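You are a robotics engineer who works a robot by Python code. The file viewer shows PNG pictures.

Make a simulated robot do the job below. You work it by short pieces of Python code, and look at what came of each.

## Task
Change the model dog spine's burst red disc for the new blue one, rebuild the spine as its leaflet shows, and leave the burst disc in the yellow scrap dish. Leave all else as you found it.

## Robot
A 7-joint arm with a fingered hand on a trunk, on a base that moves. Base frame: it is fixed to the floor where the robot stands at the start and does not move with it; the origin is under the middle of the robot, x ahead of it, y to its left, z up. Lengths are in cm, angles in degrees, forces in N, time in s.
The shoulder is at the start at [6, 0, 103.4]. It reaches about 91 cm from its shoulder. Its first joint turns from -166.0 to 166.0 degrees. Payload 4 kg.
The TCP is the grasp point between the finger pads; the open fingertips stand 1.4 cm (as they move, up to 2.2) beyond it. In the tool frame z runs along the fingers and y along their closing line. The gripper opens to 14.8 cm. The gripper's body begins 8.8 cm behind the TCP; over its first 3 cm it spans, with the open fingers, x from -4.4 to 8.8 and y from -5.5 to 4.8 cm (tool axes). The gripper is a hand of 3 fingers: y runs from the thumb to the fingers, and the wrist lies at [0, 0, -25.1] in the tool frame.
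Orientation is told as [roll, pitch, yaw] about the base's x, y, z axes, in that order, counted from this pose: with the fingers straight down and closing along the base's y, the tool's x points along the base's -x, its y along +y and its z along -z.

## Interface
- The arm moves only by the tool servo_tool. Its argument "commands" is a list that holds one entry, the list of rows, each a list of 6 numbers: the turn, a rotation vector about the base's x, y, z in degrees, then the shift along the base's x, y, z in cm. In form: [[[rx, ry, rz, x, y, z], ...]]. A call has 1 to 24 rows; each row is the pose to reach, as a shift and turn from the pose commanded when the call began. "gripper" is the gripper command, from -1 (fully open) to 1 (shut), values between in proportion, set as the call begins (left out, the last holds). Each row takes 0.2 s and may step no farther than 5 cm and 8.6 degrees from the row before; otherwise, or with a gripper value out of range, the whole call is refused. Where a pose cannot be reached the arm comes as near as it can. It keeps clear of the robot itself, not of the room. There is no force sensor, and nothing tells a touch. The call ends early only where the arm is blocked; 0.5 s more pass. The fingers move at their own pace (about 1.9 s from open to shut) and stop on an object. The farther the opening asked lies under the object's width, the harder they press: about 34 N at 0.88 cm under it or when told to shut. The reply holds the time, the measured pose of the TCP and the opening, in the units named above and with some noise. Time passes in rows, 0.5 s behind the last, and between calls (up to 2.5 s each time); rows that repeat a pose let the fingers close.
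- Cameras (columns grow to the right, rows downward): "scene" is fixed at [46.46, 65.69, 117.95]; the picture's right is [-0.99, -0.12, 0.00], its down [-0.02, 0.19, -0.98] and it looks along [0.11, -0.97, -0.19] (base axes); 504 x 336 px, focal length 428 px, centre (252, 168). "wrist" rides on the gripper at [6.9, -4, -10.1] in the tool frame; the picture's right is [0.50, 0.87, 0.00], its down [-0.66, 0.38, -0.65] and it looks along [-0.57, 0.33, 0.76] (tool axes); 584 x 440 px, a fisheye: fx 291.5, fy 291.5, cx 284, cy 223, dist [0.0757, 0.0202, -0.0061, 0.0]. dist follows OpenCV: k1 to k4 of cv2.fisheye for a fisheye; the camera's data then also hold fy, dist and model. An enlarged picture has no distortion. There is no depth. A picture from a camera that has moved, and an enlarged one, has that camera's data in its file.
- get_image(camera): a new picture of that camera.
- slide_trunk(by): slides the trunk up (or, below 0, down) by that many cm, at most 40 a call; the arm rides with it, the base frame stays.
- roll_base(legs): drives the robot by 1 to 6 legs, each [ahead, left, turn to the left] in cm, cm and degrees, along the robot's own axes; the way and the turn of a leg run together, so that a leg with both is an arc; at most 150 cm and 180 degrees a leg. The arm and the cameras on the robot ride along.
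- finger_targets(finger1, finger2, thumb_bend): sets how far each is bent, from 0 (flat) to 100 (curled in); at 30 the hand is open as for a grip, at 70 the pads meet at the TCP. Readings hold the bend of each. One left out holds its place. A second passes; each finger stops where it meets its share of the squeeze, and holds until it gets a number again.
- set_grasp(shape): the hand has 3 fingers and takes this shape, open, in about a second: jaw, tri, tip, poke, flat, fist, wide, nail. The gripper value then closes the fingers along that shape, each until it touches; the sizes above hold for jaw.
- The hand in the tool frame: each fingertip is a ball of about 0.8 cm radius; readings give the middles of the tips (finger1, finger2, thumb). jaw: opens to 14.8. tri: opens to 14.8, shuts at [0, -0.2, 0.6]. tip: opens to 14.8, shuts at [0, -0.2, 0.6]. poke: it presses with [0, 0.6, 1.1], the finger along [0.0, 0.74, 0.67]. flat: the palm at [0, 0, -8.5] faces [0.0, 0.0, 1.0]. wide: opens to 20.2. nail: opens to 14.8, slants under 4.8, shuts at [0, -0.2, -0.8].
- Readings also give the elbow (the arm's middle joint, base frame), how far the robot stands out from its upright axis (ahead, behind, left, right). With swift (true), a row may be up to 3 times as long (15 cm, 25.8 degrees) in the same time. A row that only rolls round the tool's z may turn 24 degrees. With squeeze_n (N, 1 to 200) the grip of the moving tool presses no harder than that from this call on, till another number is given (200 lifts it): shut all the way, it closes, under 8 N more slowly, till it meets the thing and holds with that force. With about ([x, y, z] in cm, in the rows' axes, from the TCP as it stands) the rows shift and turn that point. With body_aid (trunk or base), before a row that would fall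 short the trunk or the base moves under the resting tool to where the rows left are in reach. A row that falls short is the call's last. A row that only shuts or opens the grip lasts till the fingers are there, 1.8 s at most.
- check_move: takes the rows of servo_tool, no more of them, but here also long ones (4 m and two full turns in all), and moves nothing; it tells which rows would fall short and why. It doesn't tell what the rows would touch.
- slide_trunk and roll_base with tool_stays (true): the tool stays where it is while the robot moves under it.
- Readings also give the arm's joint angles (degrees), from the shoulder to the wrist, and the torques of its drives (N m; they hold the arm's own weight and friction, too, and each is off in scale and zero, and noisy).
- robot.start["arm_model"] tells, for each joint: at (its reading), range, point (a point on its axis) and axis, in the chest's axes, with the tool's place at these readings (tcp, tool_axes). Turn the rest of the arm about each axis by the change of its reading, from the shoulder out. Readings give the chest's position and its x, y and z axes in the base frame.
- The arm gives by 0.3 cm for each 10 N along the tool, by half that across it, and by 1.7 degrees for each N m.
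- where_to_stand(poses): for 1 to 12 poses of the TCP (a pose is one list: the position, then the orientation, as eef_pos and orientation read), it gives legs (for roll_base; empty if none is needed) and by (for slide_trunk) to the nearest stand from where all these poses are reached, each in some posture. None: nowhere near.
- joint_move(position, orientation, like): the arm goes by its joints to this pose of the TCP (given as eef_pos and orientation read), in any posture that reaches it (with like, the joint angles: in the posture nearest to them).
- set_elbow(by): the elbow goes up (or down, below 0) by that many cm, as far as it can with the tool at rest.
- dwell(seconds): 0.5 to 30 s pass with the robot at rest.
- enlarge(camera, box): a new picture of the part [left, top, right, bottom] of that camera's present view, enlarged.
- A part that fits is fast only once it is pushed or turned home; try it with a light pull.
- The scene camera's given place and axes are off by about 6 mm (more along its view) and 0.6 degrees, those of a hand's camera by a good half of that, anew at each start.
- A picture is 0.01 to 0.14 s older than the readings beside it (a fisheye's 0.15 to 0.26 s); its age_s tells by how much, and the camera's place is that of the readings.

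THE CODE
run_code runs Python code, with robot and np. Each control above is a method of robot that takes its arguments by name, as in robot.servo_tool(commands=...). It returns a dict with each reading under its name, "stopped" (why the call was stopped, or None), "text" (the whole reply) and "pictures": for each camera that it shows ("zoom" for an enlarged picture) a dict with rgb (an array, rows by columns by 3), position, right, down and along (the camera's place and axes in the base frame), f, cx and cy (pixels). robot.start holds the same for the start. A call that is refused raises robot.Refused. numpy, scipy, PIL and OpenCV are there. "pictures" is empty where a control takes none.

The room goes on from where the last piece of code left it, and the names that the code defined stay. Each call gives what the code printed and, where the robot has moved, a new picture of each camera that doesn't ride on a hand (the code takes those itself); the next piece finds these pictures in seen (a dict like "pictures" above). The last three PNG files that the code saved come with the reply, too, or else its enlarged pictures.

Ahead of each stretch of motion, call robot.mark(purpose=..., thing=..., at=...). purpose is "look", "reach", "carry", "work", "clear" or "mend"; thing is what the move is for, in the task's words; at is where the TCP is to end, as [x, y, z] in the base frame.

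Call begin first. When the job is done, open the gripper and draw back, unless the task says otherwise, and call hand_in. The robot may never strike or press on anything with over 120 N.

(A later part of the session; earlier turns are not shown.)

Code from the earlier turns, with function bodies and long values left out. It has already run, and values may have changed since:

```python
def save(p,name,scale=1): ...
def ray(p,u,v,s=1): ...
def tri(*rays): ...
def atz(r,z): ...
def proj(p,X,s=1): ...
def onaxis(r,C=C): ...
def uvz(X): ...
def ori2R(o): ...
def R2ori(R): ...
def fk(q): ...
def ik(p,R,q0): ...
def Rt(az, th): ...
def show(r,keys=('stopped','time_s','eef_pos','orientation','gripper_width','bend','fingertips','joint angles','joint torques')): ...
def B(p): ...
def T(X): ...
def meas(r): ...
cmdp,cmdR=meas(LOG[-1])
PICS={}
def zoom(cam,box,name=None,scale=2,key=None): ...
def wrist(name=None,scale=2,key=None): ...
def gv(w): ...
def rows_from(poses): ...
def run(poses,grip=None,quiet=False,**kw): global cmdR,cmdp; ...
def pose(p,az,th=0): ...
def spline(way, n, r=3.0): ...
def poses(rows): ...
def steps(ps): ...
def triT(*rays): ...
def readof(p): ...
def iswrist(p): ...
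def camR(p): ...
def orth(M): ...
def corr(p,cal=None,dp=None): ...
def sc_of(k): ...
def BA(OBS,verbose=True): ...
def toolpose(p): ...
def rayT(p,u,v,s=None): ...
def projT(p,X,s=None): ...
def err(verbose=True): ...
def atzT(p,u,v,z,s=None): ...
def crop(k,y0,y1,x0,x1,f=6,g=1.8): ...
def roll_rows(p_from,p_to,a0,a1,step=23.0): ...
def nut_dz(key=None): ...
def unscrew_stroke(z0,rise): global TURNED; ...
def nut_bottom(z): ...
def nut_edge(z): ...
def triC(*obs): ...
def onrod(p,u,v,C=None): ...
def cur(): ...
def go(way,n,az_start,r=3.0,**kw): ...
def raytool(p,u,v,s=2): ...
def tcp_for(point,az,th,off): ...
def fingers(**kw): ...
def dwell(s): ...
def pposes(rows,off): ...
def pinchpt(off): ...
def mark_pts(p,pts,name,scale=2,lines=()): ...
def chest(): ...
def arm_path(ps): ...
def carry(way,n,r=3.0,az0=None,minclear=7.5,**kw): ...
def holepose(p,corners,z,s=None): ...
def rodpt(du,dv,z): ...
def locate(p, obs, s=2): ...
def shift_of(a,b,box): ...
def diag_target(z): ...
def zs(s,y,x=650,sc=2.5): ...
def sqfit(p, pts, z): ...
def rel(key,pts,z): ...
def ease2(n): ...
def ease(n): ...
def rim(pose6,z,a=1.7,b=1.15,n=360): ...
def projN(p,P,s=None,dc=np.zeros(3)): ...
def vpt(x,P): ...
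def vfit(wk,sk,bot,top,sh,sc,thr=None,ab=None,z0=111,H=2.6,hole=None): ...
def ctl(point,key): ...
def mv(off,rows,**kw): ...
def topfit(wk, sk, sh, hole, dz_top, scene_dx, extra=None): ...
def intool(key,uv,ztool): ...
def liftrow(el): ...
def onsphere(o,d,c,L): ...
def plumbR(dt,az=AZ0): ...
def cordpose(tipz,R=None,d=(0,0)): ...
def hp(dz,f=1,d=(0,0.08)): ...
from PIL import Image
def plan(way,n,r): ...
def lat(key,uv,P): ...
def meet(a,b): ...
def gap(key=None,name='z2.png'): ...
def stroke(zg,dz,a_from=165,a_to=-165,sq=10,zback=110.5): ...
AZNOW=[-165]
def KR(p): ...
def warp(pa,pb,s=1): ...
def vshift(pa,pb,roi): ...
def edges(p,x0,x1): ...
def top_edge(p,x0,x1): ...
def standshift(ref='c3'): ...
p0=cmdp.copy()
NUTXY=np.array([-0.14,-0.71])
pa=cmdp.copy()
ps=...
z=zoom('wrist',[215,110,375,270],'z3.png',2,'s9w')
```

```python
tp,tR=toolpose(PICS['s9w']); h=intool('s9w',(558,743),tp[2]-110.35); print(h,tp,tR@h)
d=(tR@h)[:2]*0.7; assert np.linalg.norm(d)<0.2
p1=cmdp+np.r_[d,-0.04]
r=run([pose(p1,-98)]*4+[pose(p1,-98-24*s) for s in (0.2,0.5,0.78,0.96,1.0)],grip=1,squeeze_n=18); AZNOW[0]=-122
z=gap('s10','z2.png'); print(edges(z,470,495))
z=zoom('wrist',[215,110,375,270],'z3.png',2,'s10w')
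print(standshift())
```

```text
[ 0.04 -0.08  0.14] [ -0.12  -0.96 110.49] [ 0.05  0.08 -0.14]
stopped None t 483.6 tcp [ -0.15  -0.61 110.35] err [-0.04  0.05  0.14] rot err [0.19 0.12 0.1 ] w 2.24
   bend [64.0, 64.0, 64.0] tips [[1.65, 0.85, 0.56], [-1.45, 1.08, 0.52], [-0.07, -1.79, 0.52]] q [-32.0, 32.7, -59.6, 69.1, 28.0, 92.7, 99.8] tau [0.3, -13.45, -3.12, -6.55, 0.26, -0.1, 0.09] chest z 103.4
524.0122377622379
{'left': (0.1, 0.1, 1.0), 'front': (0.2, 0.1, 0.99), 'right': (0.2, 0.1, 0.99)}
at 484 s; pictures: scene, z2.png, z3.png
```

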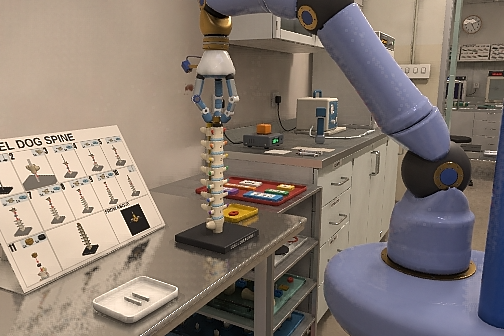

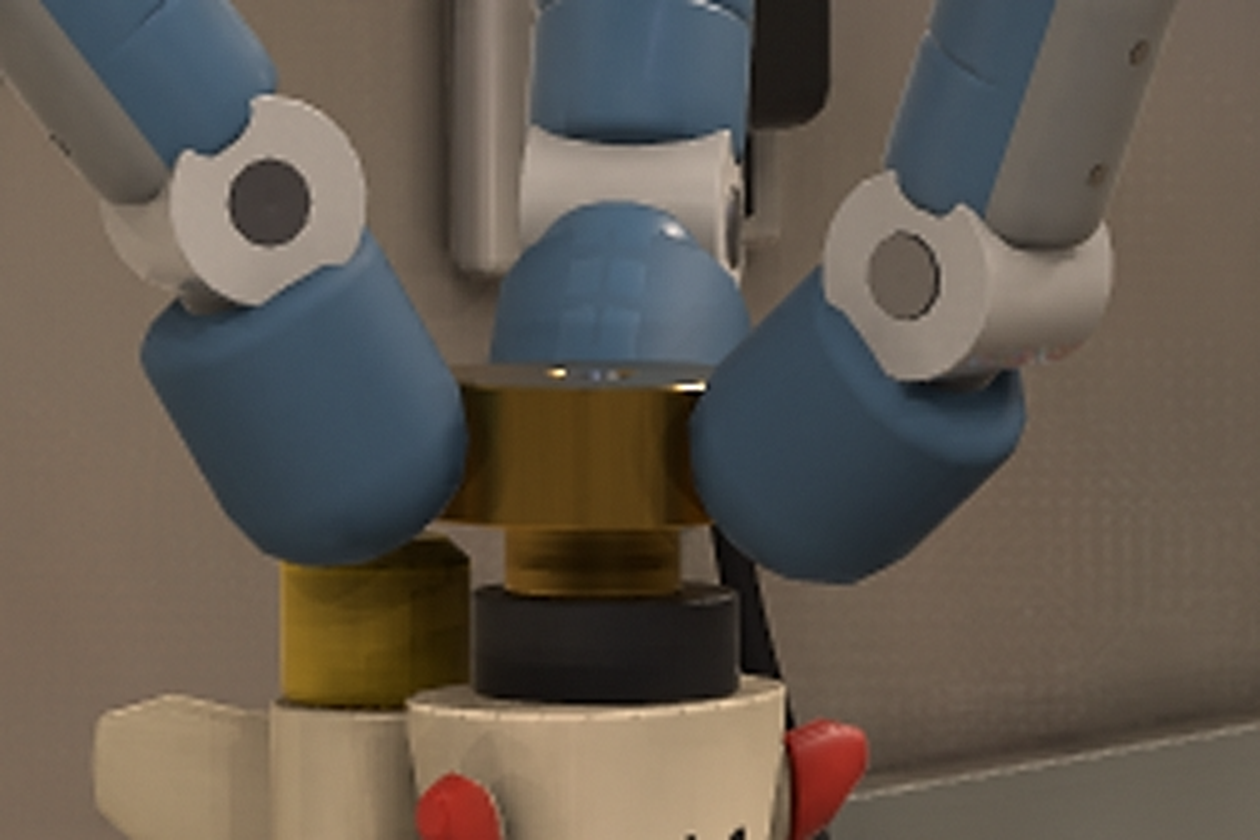

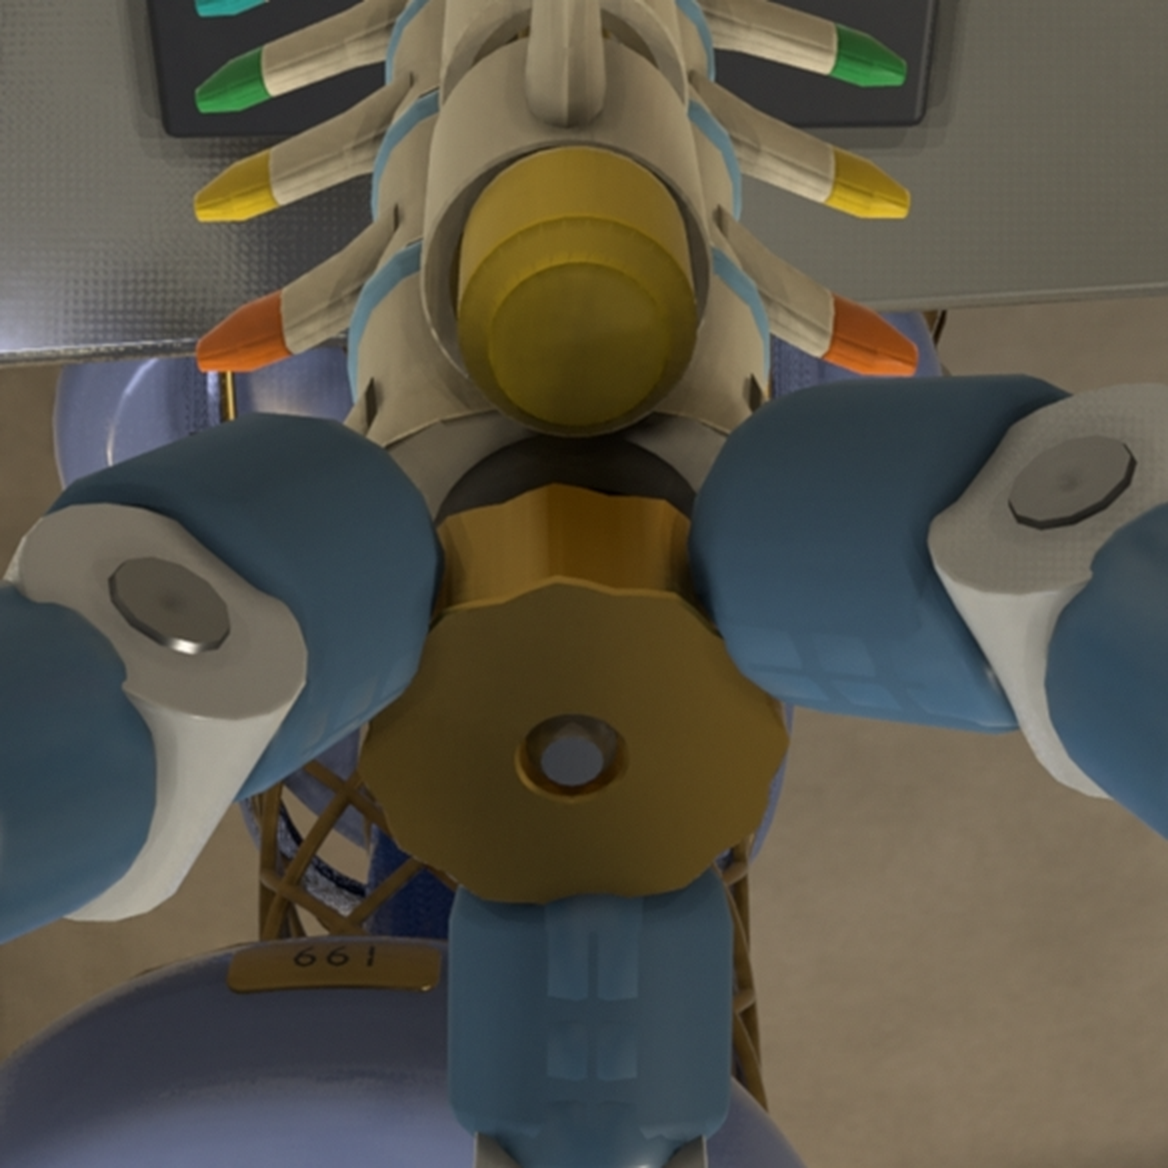

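```python
p1=cmdp.copy()
r=run([pose(p1,-122-20*s) for s in (0.25,0.55,0.8,0.97,1.0)]); AZNOW[0]=-142
z=gap('s11','z2.png'); print(edges(z,470,495))
z=zoom('wrist',[215,110,375,270],'z3.png',2,'s11w')
print(standshift())
```

```text
stopped None t 484.8 tcp [ -0.14  -0.63 110.35] err [-0.03  0.03  0.14] rot err [ 0.12 -0.16  0.4 ] w 2.23
   bend [64.0, 64.0, 64.0] tips [[1.61, 0.95, 0.66], [-1.53, 1.1, 0.49], [0.01, -1.78, 0.69]] q [-33.6, 34.0, -63.3, 69.4, 30.2, 93.1, 118.1] tau [-0.56, -13.81, -2.99, -5.93, 0.45, 0.27, 0.19] chest z 103.4
524.8563096500529
{'left': (0.1, 0.1, 1.0), 'front': (0.2, 0.1, 0.99), 'right': (0.2, 0.1, 0.99)}
at 485 s; pictures: scene, z2.png, z3.png
```

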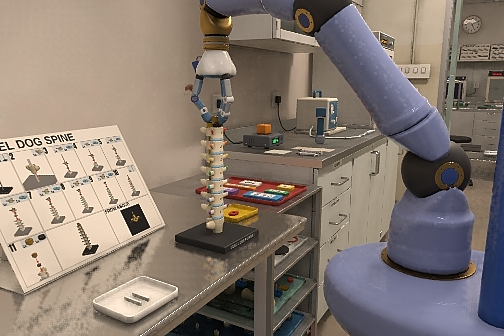

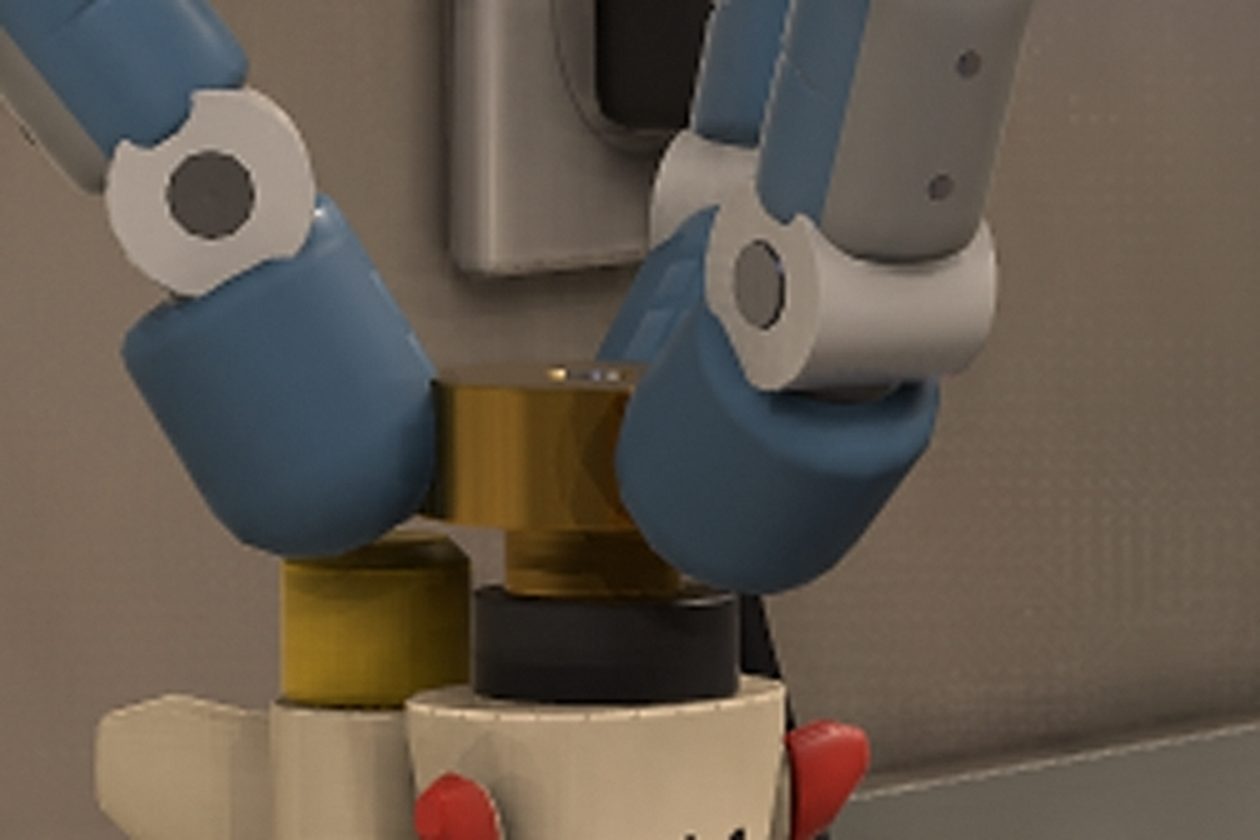

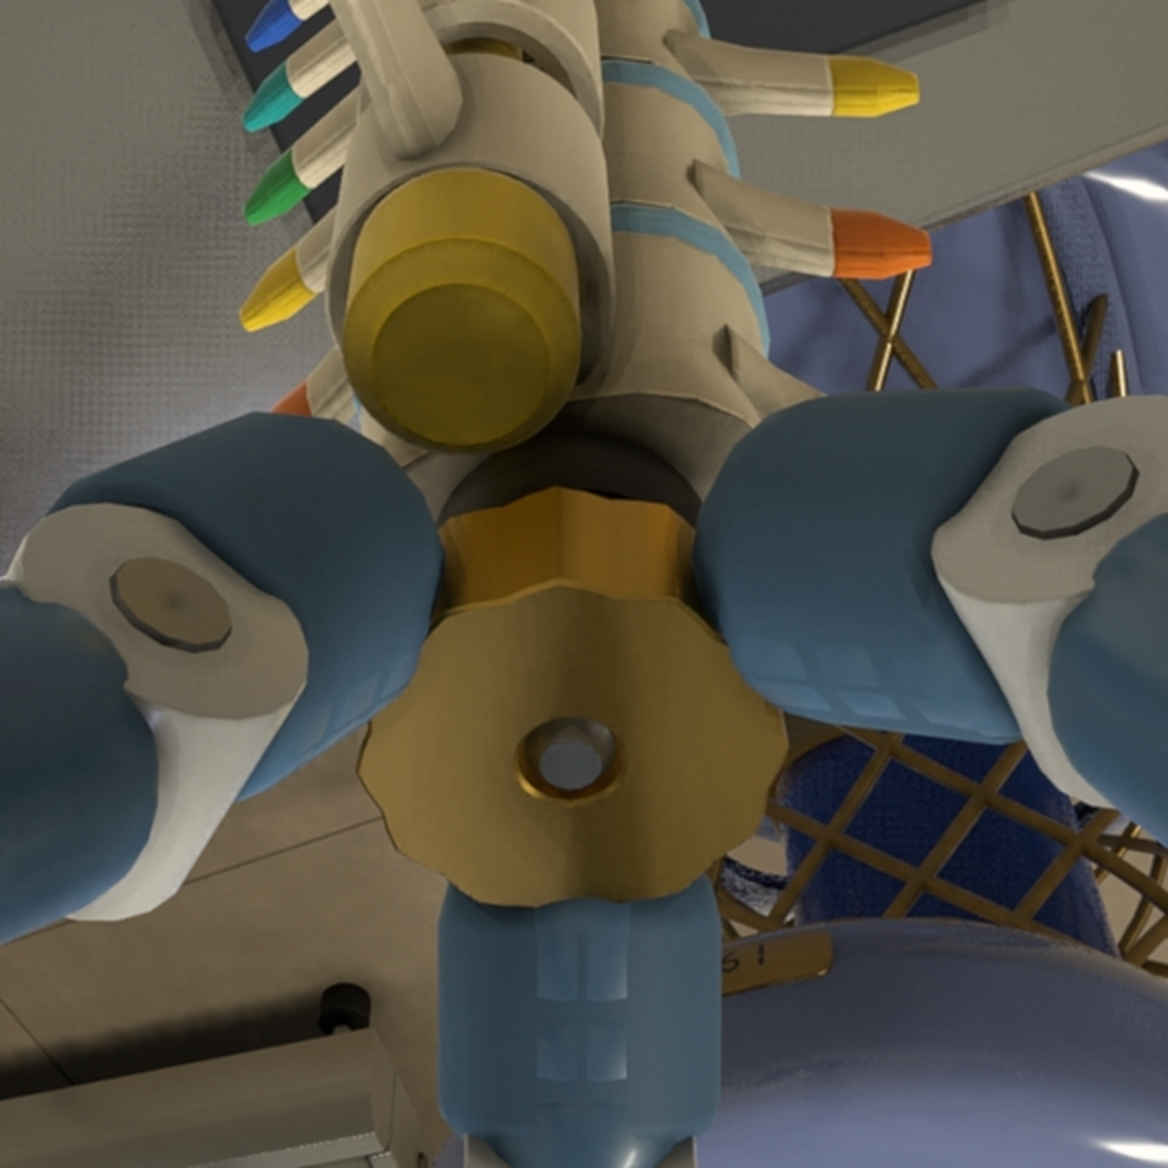

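```python
p1=cmdp.copy()
r=run([pose(p1,-142),pose(p1,-134),pose(p1,-118),pose(p1,-106),pose(p1,-104)],grip=gv(3.5))
z=zoom('wrist',[215,110,375,270],'z1.png',2,'s12a')
r=run([pose(p1,-104)]*4+[pose(p1,-104-26*s) for s in (0.2,0.48,0.75,0.94,1.0)],grip=1,squeeze_n=20); AZNOW[0]=-130
z=gap('s12','z2.png'); print(edges(z,470,495))
z=zoom('wrist',[215,110,375,270],'z3.png',2,'s12w')
print(standshift())
```

```text
stopped None t 487.1 tcp [ -0.16  -0.67 110.35] err [-0.06 -0.02  0.14] rot err [ 0.15  0.17 -0.2 ] w 3.38
   bend [60.0, 61.0, 61.0] tips [[2.2, 1.39, 0.6], [-2.21, 1.31, 0.67], [0.01, -2.5, 0.68]] q [-30.7, 31.2, -56.1, 69.2, 25.6, 92.0, 83.5] tau [0.23, -12.89, -2.67, -5.72, 0.05, -0.12, -0.07] chest z 103.28
stopped None t 490.1 tcp [ -0.11  -0.57 110.37] err [-0.    0.09  0.16] rot err [0.2  0.09 0.4 ] w 2.27
   bend [64.0, 65.0, 64.0] tips [[1.77, 0.79, 0.55], [-1.48, 1.08, 0.52], [-0.04, -1.78, 0.54]] q [-32.5, 33.1, -60.7, 69.1, 28.6, 93.0, 107.2] tau [1.63, -13.81, -4.06, -7.21, -0.11, -0.66, 0.19] chest z 103.29
524.678417266187
{'left': (0.1, 0.1, 1.0), 'front': (0.2, 0.2, 0.99), 'right': (0.2, 0.1, 0.99)}
at 490 s; pictures: scene, z1.png, z2.png, z3.png
```

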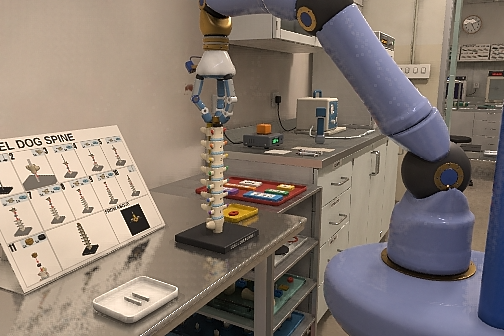

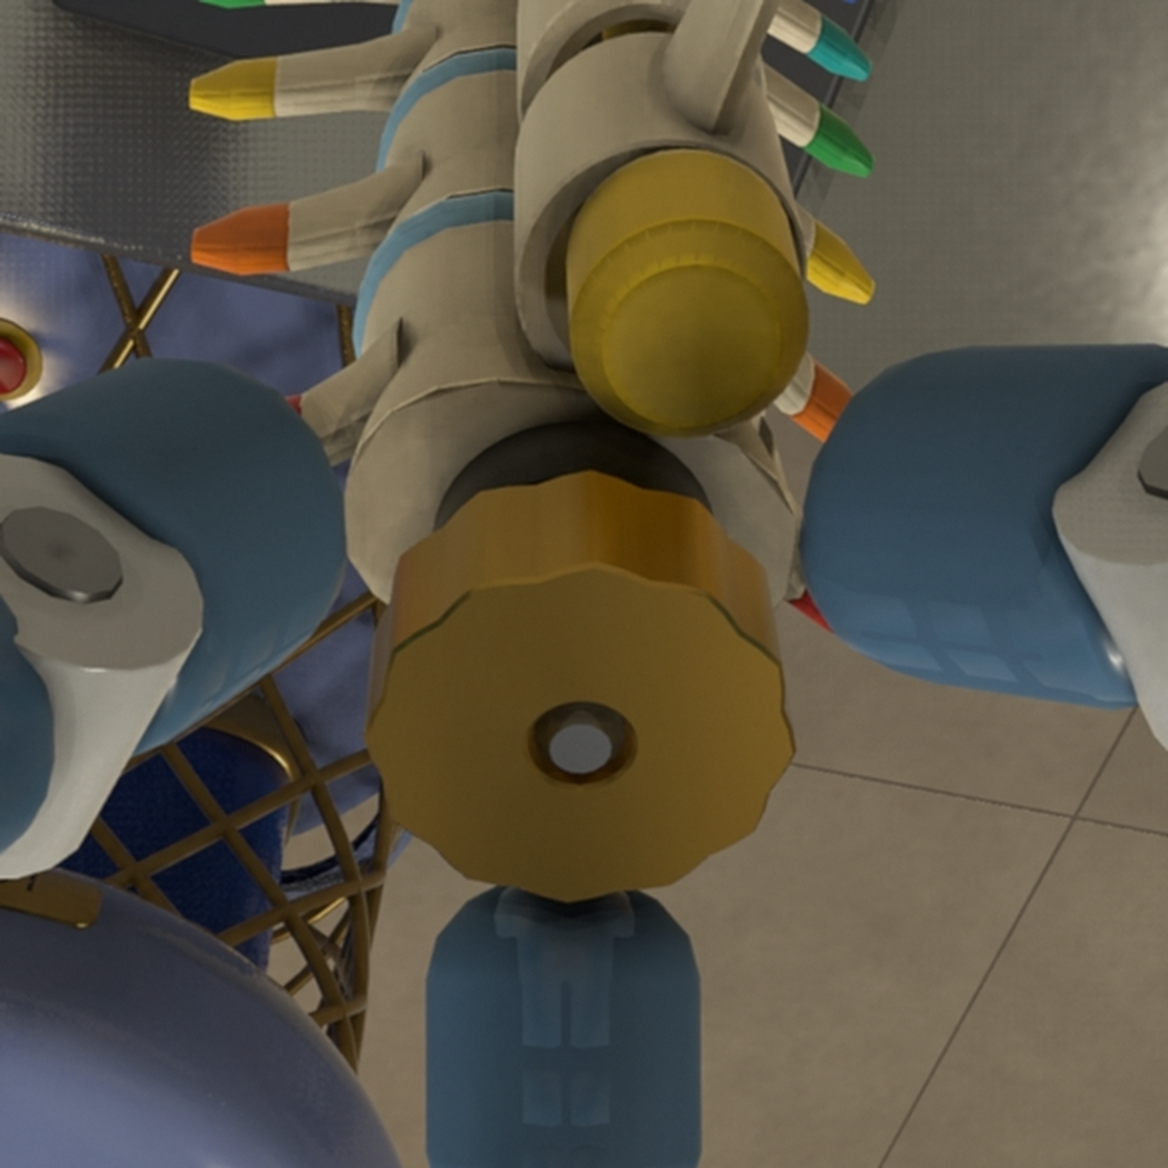

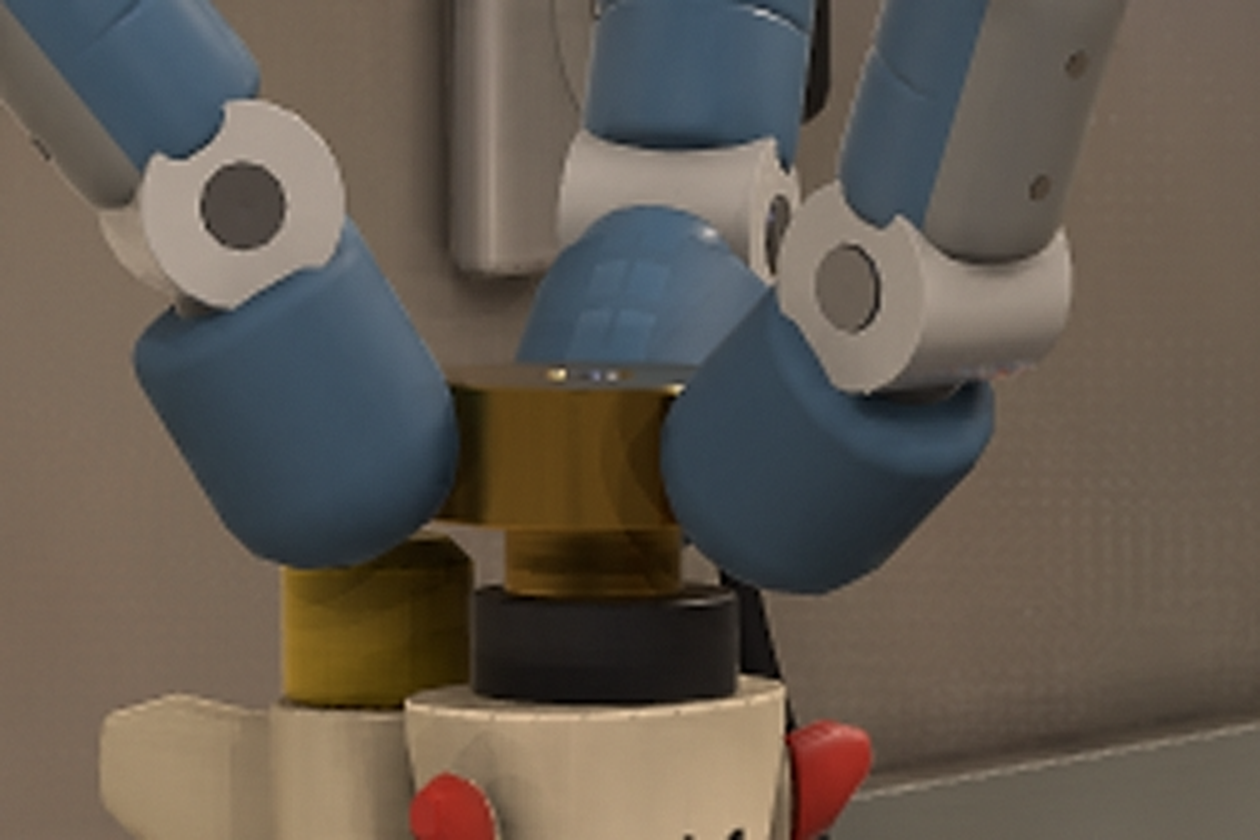

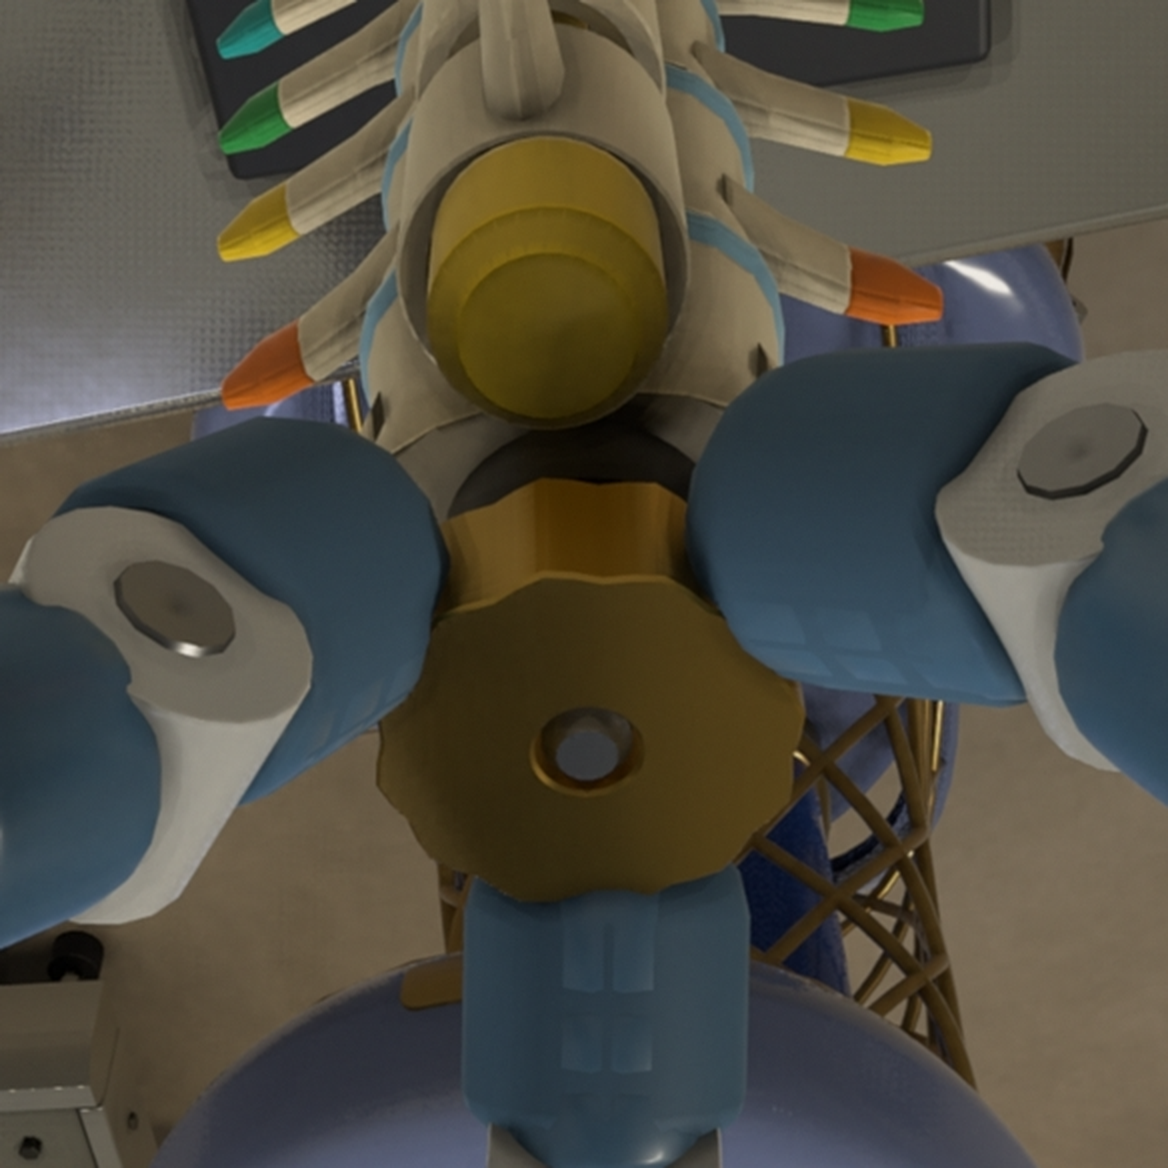

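```python
p1=cmdp.copy()
r=run([pose(p1,-130-8*s) for s in (0.45,0.85,1.0)]); AZNOW[0]=-138
z=gap('s13','z2.png'); print(edges(z,470,495))
z=zoom('wrist',[215,110,375,270],'z3.png',2,'s13w')
print(standshift())
```

```text
stopped None t 490.9 tcp [ -0.08  -0.59 110.36] err [0.03 0.07 0.15] rot err [ 0.14 -0.01  0.8 ] w 2.28
   bend [64.0, 65.0, 64.0] tips [[1.74, 0.81, 0.43], [-1.45, 0.98, 0.49], [-0.04, -1.78, 0.54]] q [-33.4, 33.5, -62.3, 69.4, 29.4, 93.0, 114.3] tau [1.65, -13.64, -4.15, -6.21, -0.36, 0.06, 0.28] chest z 103.29
527.4513564078578
{'left': (0.1, 0.1, 1.0), 'front': (0.2, 0.2, 0.99), 'right': (0.2, 0.1, 0.99)}
at 491 s; pictures: scene, z2.png, z3.png
```

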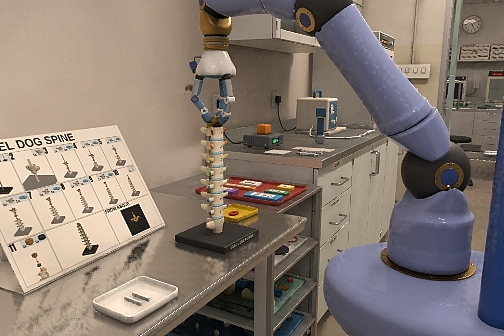

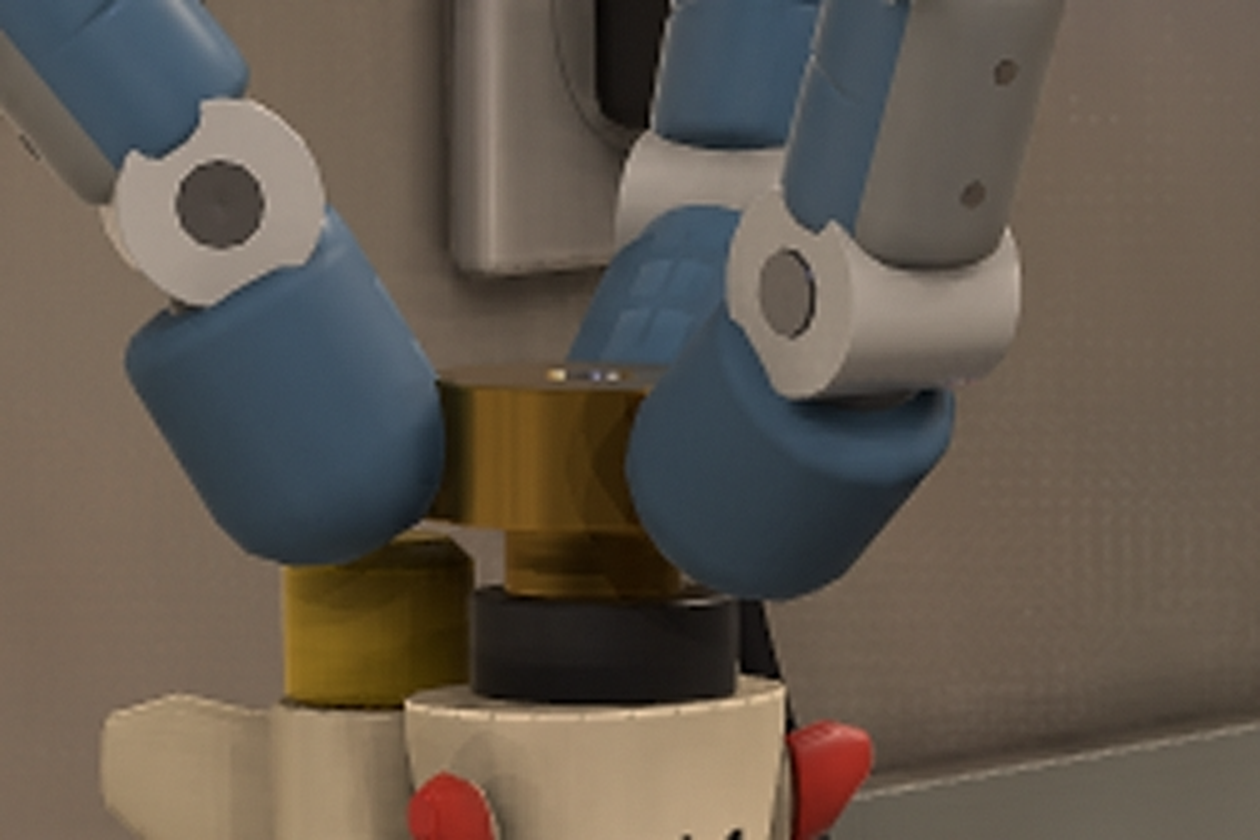

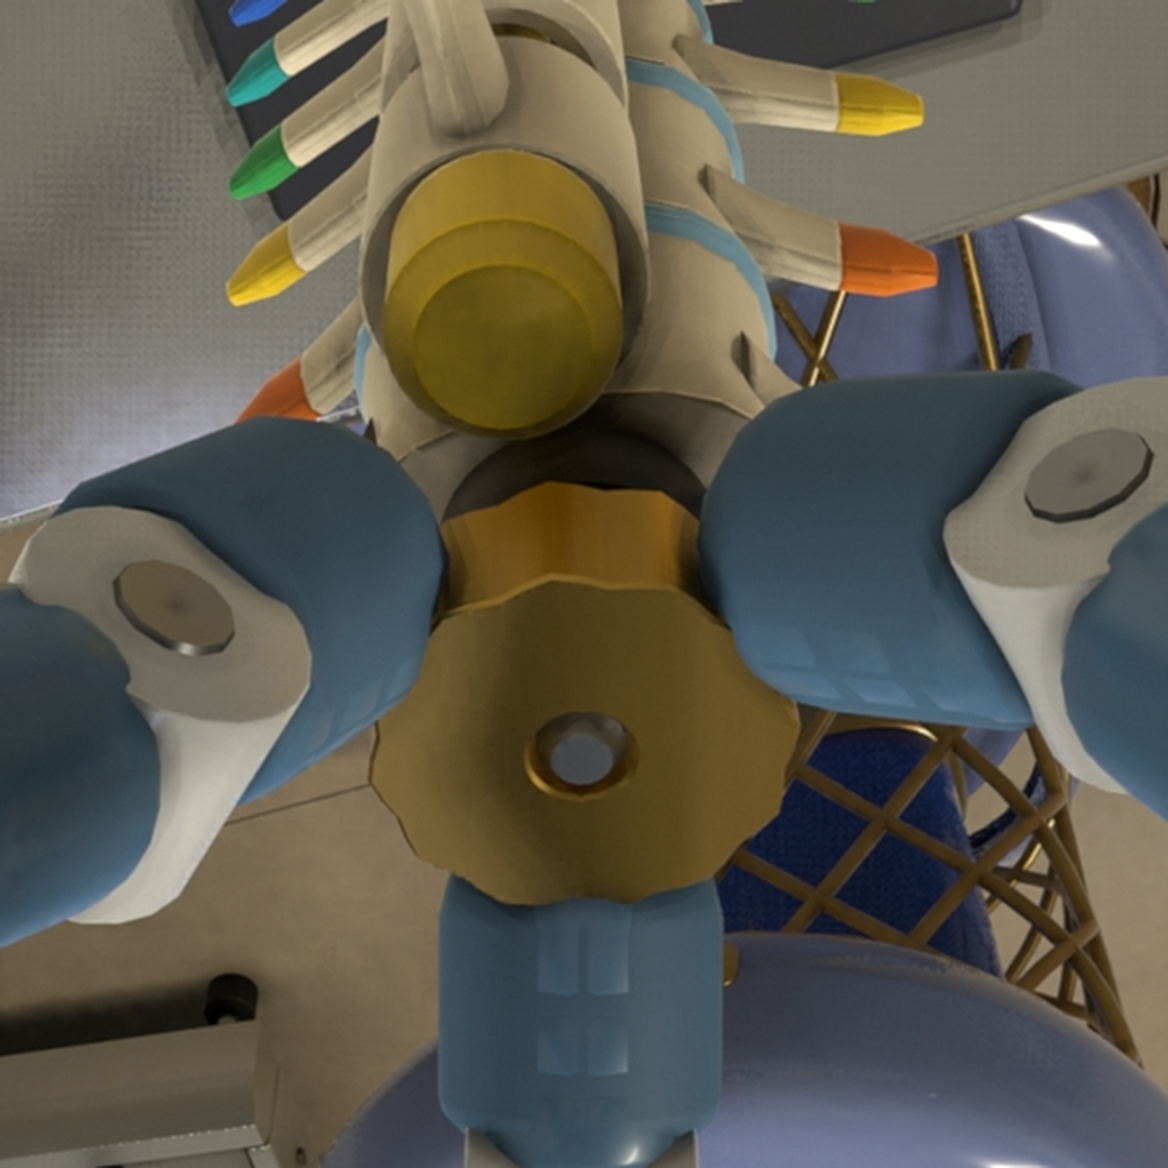

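```python
p1=cmdp.copy()
r=run([pose(p1+[0,0,0.06],-134),pose(p1+[0,0,0.18],-131),pose(p1+[0,0,0.24],-130)],squeeze_n=14); AZNOW[0]=-130
z=gap('s14','z2.png'); print(edges(z,470,495))
print(standshift())
```

```text
stopped None t 492.0 tcp [ -0.06  -0.72 110.44] err [ 0.05 -0.07 -0.01] rot err [0.14 0.01 0.5 ] w 2.2
   bend [65.0, 64.0, 64.0] tips [[1.47, 1.06, 0.53], [-1.84, 0.87, 0.65], [0.06, -1.8, 0.59]] q [-32.9, 33.6, -62.0, 68.9, 29.4, 93.4, 106.5] tau [0.28, -16.38, -4.45, -7.31, 0.03, 0.01, 0.18] chest z 103.31
527.112027158099
{'left': (0.1, 0.1, 1.0), 'front': (0.2, 0.2, 0.99), 'right': (0.2, 0.1, 0.99)}
at 492 s; pictures: scene, z2.png
```

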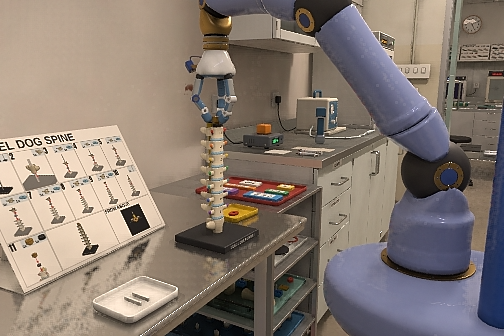

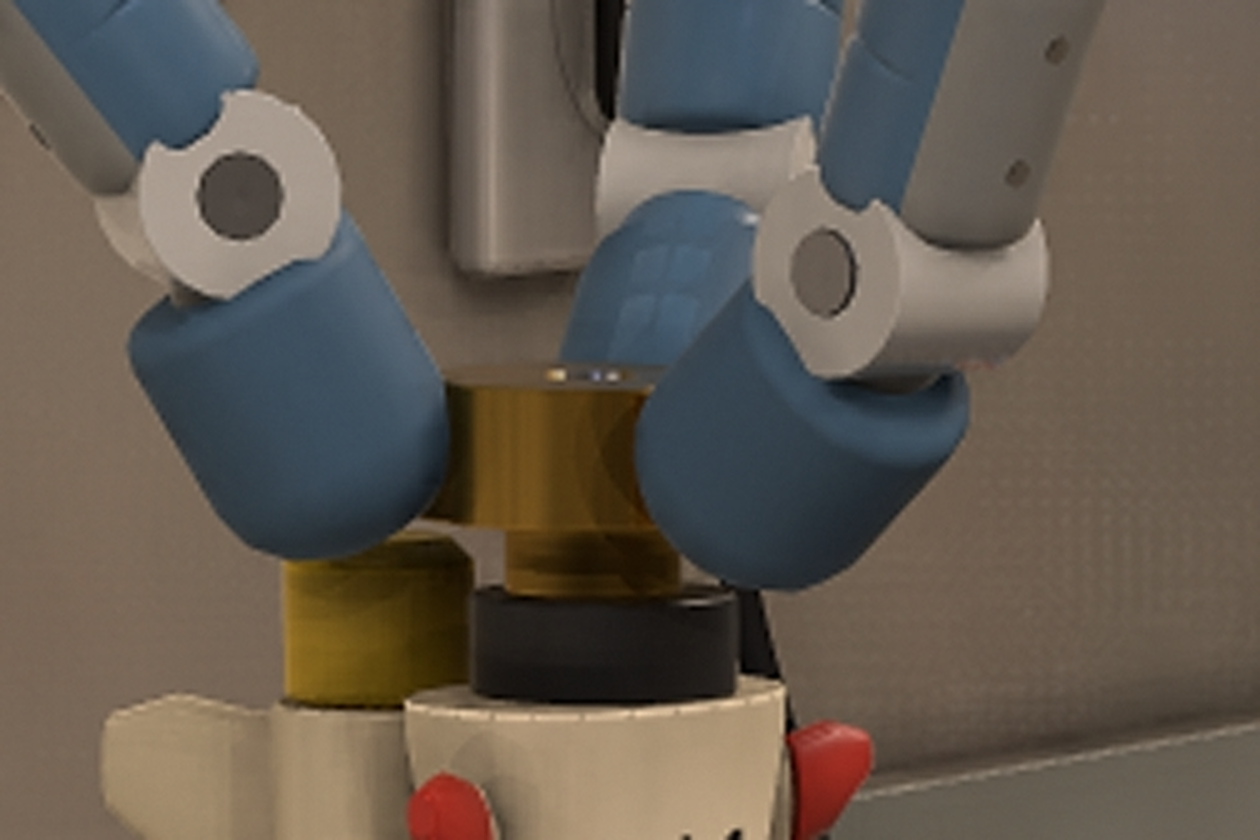

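```python
end=np.array([-19.0,-2.0,119.0])
robot.mark(purpose='clear',thing='brass nut',at=[float(x) for x in B(end)])
p1=cmdp.copy()
ps=[pose(p1,-130)]*2+poses(spline([[*p1,-130,0],[p1[0],p1[1],113.8,-130,0],[-7,-1.2,116,-125,0],[*end,-110,0]],15,r=[1.5,4]))
print(steps(ps[2:]),robot.check_move(commands=[rows_from(ps)])['text'][:200])
assert 'every row' in robot.check_move(commands=[rows_from(ps)])['text']
r=run(ps,grip=-1)
a=zoom('scene',[180,105,255,155],'z1.png',2.5,'f1')
b=zoom('scene',[115,105,325,245],'z2.png',2.5,'f2')
w=robot.get_image(camera='wrist')['pictures']['wrist']; Image.fromarray(w['rgb']).resize((1168,880)).save('z3.png')
print(standshift())
```

```text
(np.float64(1.96), np.float64(2.25)) every row is in reach
fingertips at the last pose, as now bent (base frame): [[48.7, -29.5, 118.6], [46.5, -27.0, 118.5], [49.6, -26.4, 118.5]]
stopped None t 497.9 tcp [-19.03  -2.09 119.07] err [-0.03 -0.09  0.07] rot err [ 0.03  0.09 -0.  ] w 14.8
   bend [30.0, 29.0, 30.0] tips [[7.08, 4.09, 0.61], [-7.06, 4.1, 0.55], [0.04, -8.17, 0.56]] q [-64.2, -18.3, -52.7, 92.5, -14.6, 98.6, 120.3] tau [0.89, -0.32, 2.17, -6.02, -0.03, -0.11, 0.0] chest z 103.25
{'left': (0.1, 0.1, 1.0), 'front': (0.2, 0.2, 0.99), 'right': (0.2, 0.1, 0.99)}
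at 498 s; pictures: scene, z1.png, z2.png, z3.png
```

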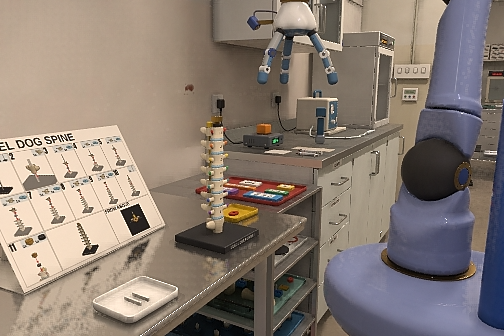

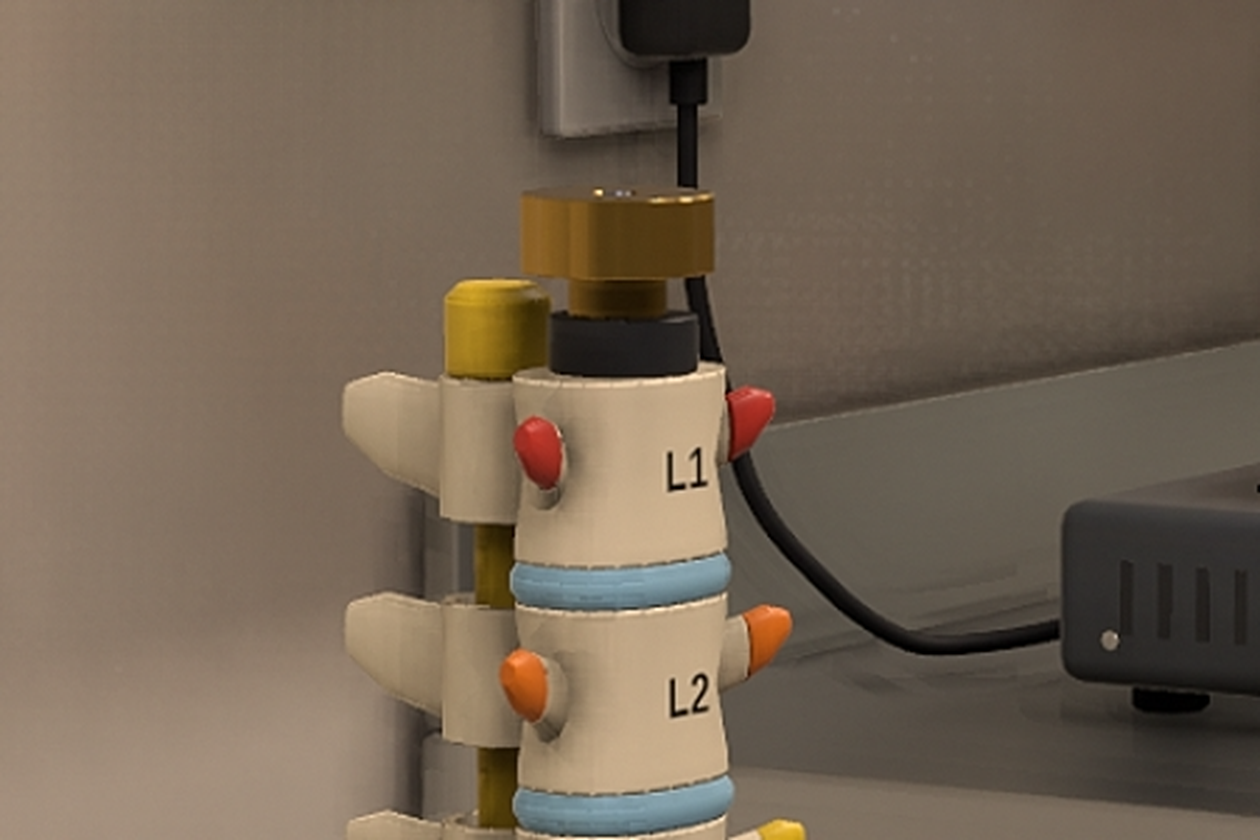

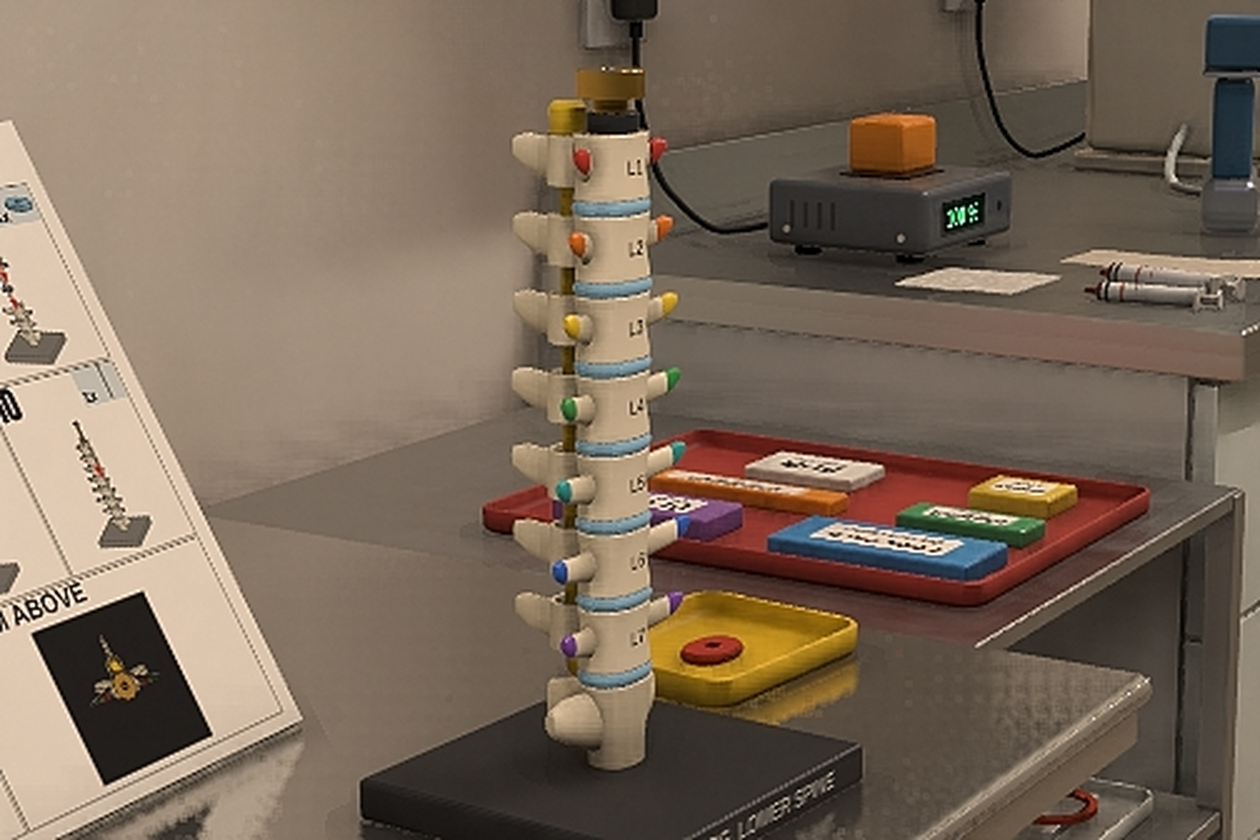

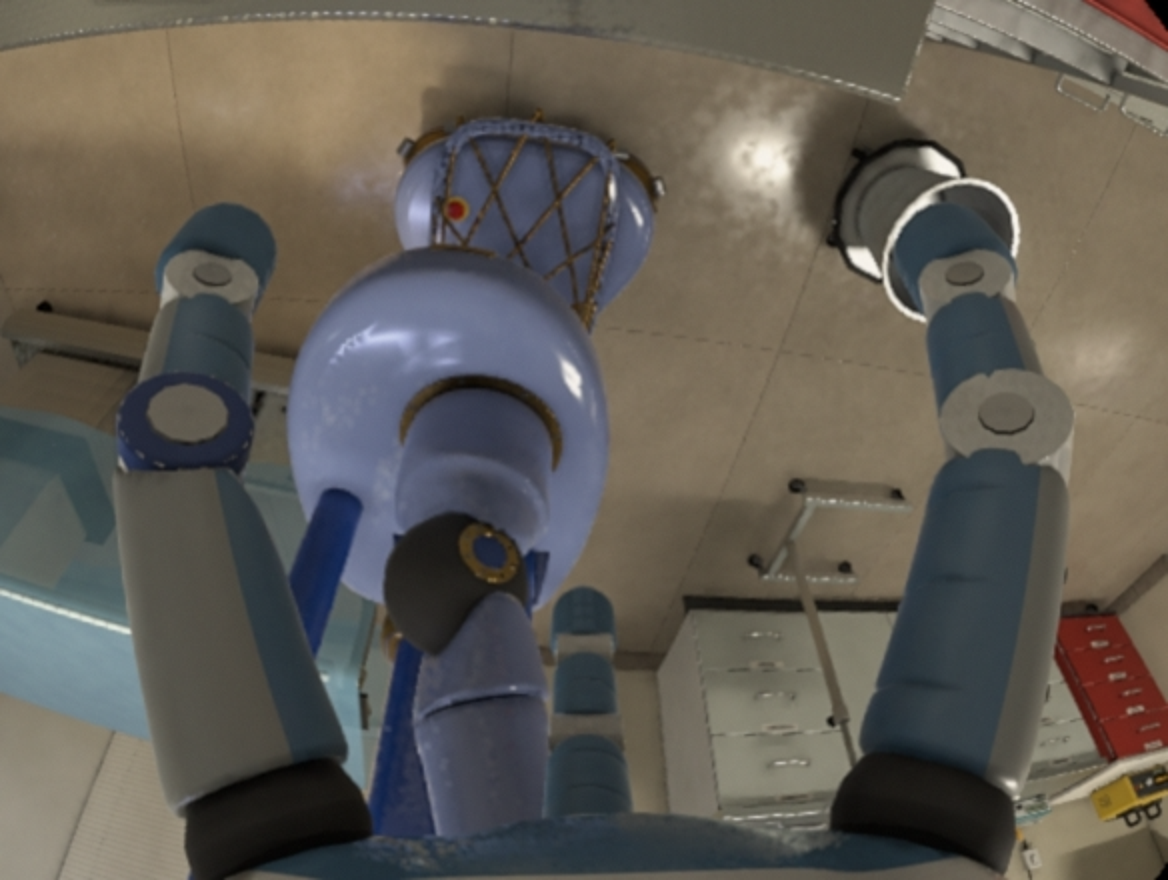

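```python
a=zoom('scene',[0,120,170,295],'z1.png',2.5,'f3'); 
s0=robot.start['pictures']['scene']['rgb']; s1=robot.get_image(camera='scene')['pictures']['scene']['rgb']
Image.fromarray(np.hstack([s0[90:336,0:340],s1[90:336,0:340]])).resize((1700,615),Image.LANCZOS).save('z2.png')
b=zoom('scene',[0,225,110,298],'z3.png',2.5,'f4')
print('nut edge',edges(zoom('scene',[197,104,239,132]),460,490),'orig 522.8')
```

```text
nut edge 524.7118143459916 orig 522.8
at 498 s; pictures: z1.png, z2.png, z3.png
```

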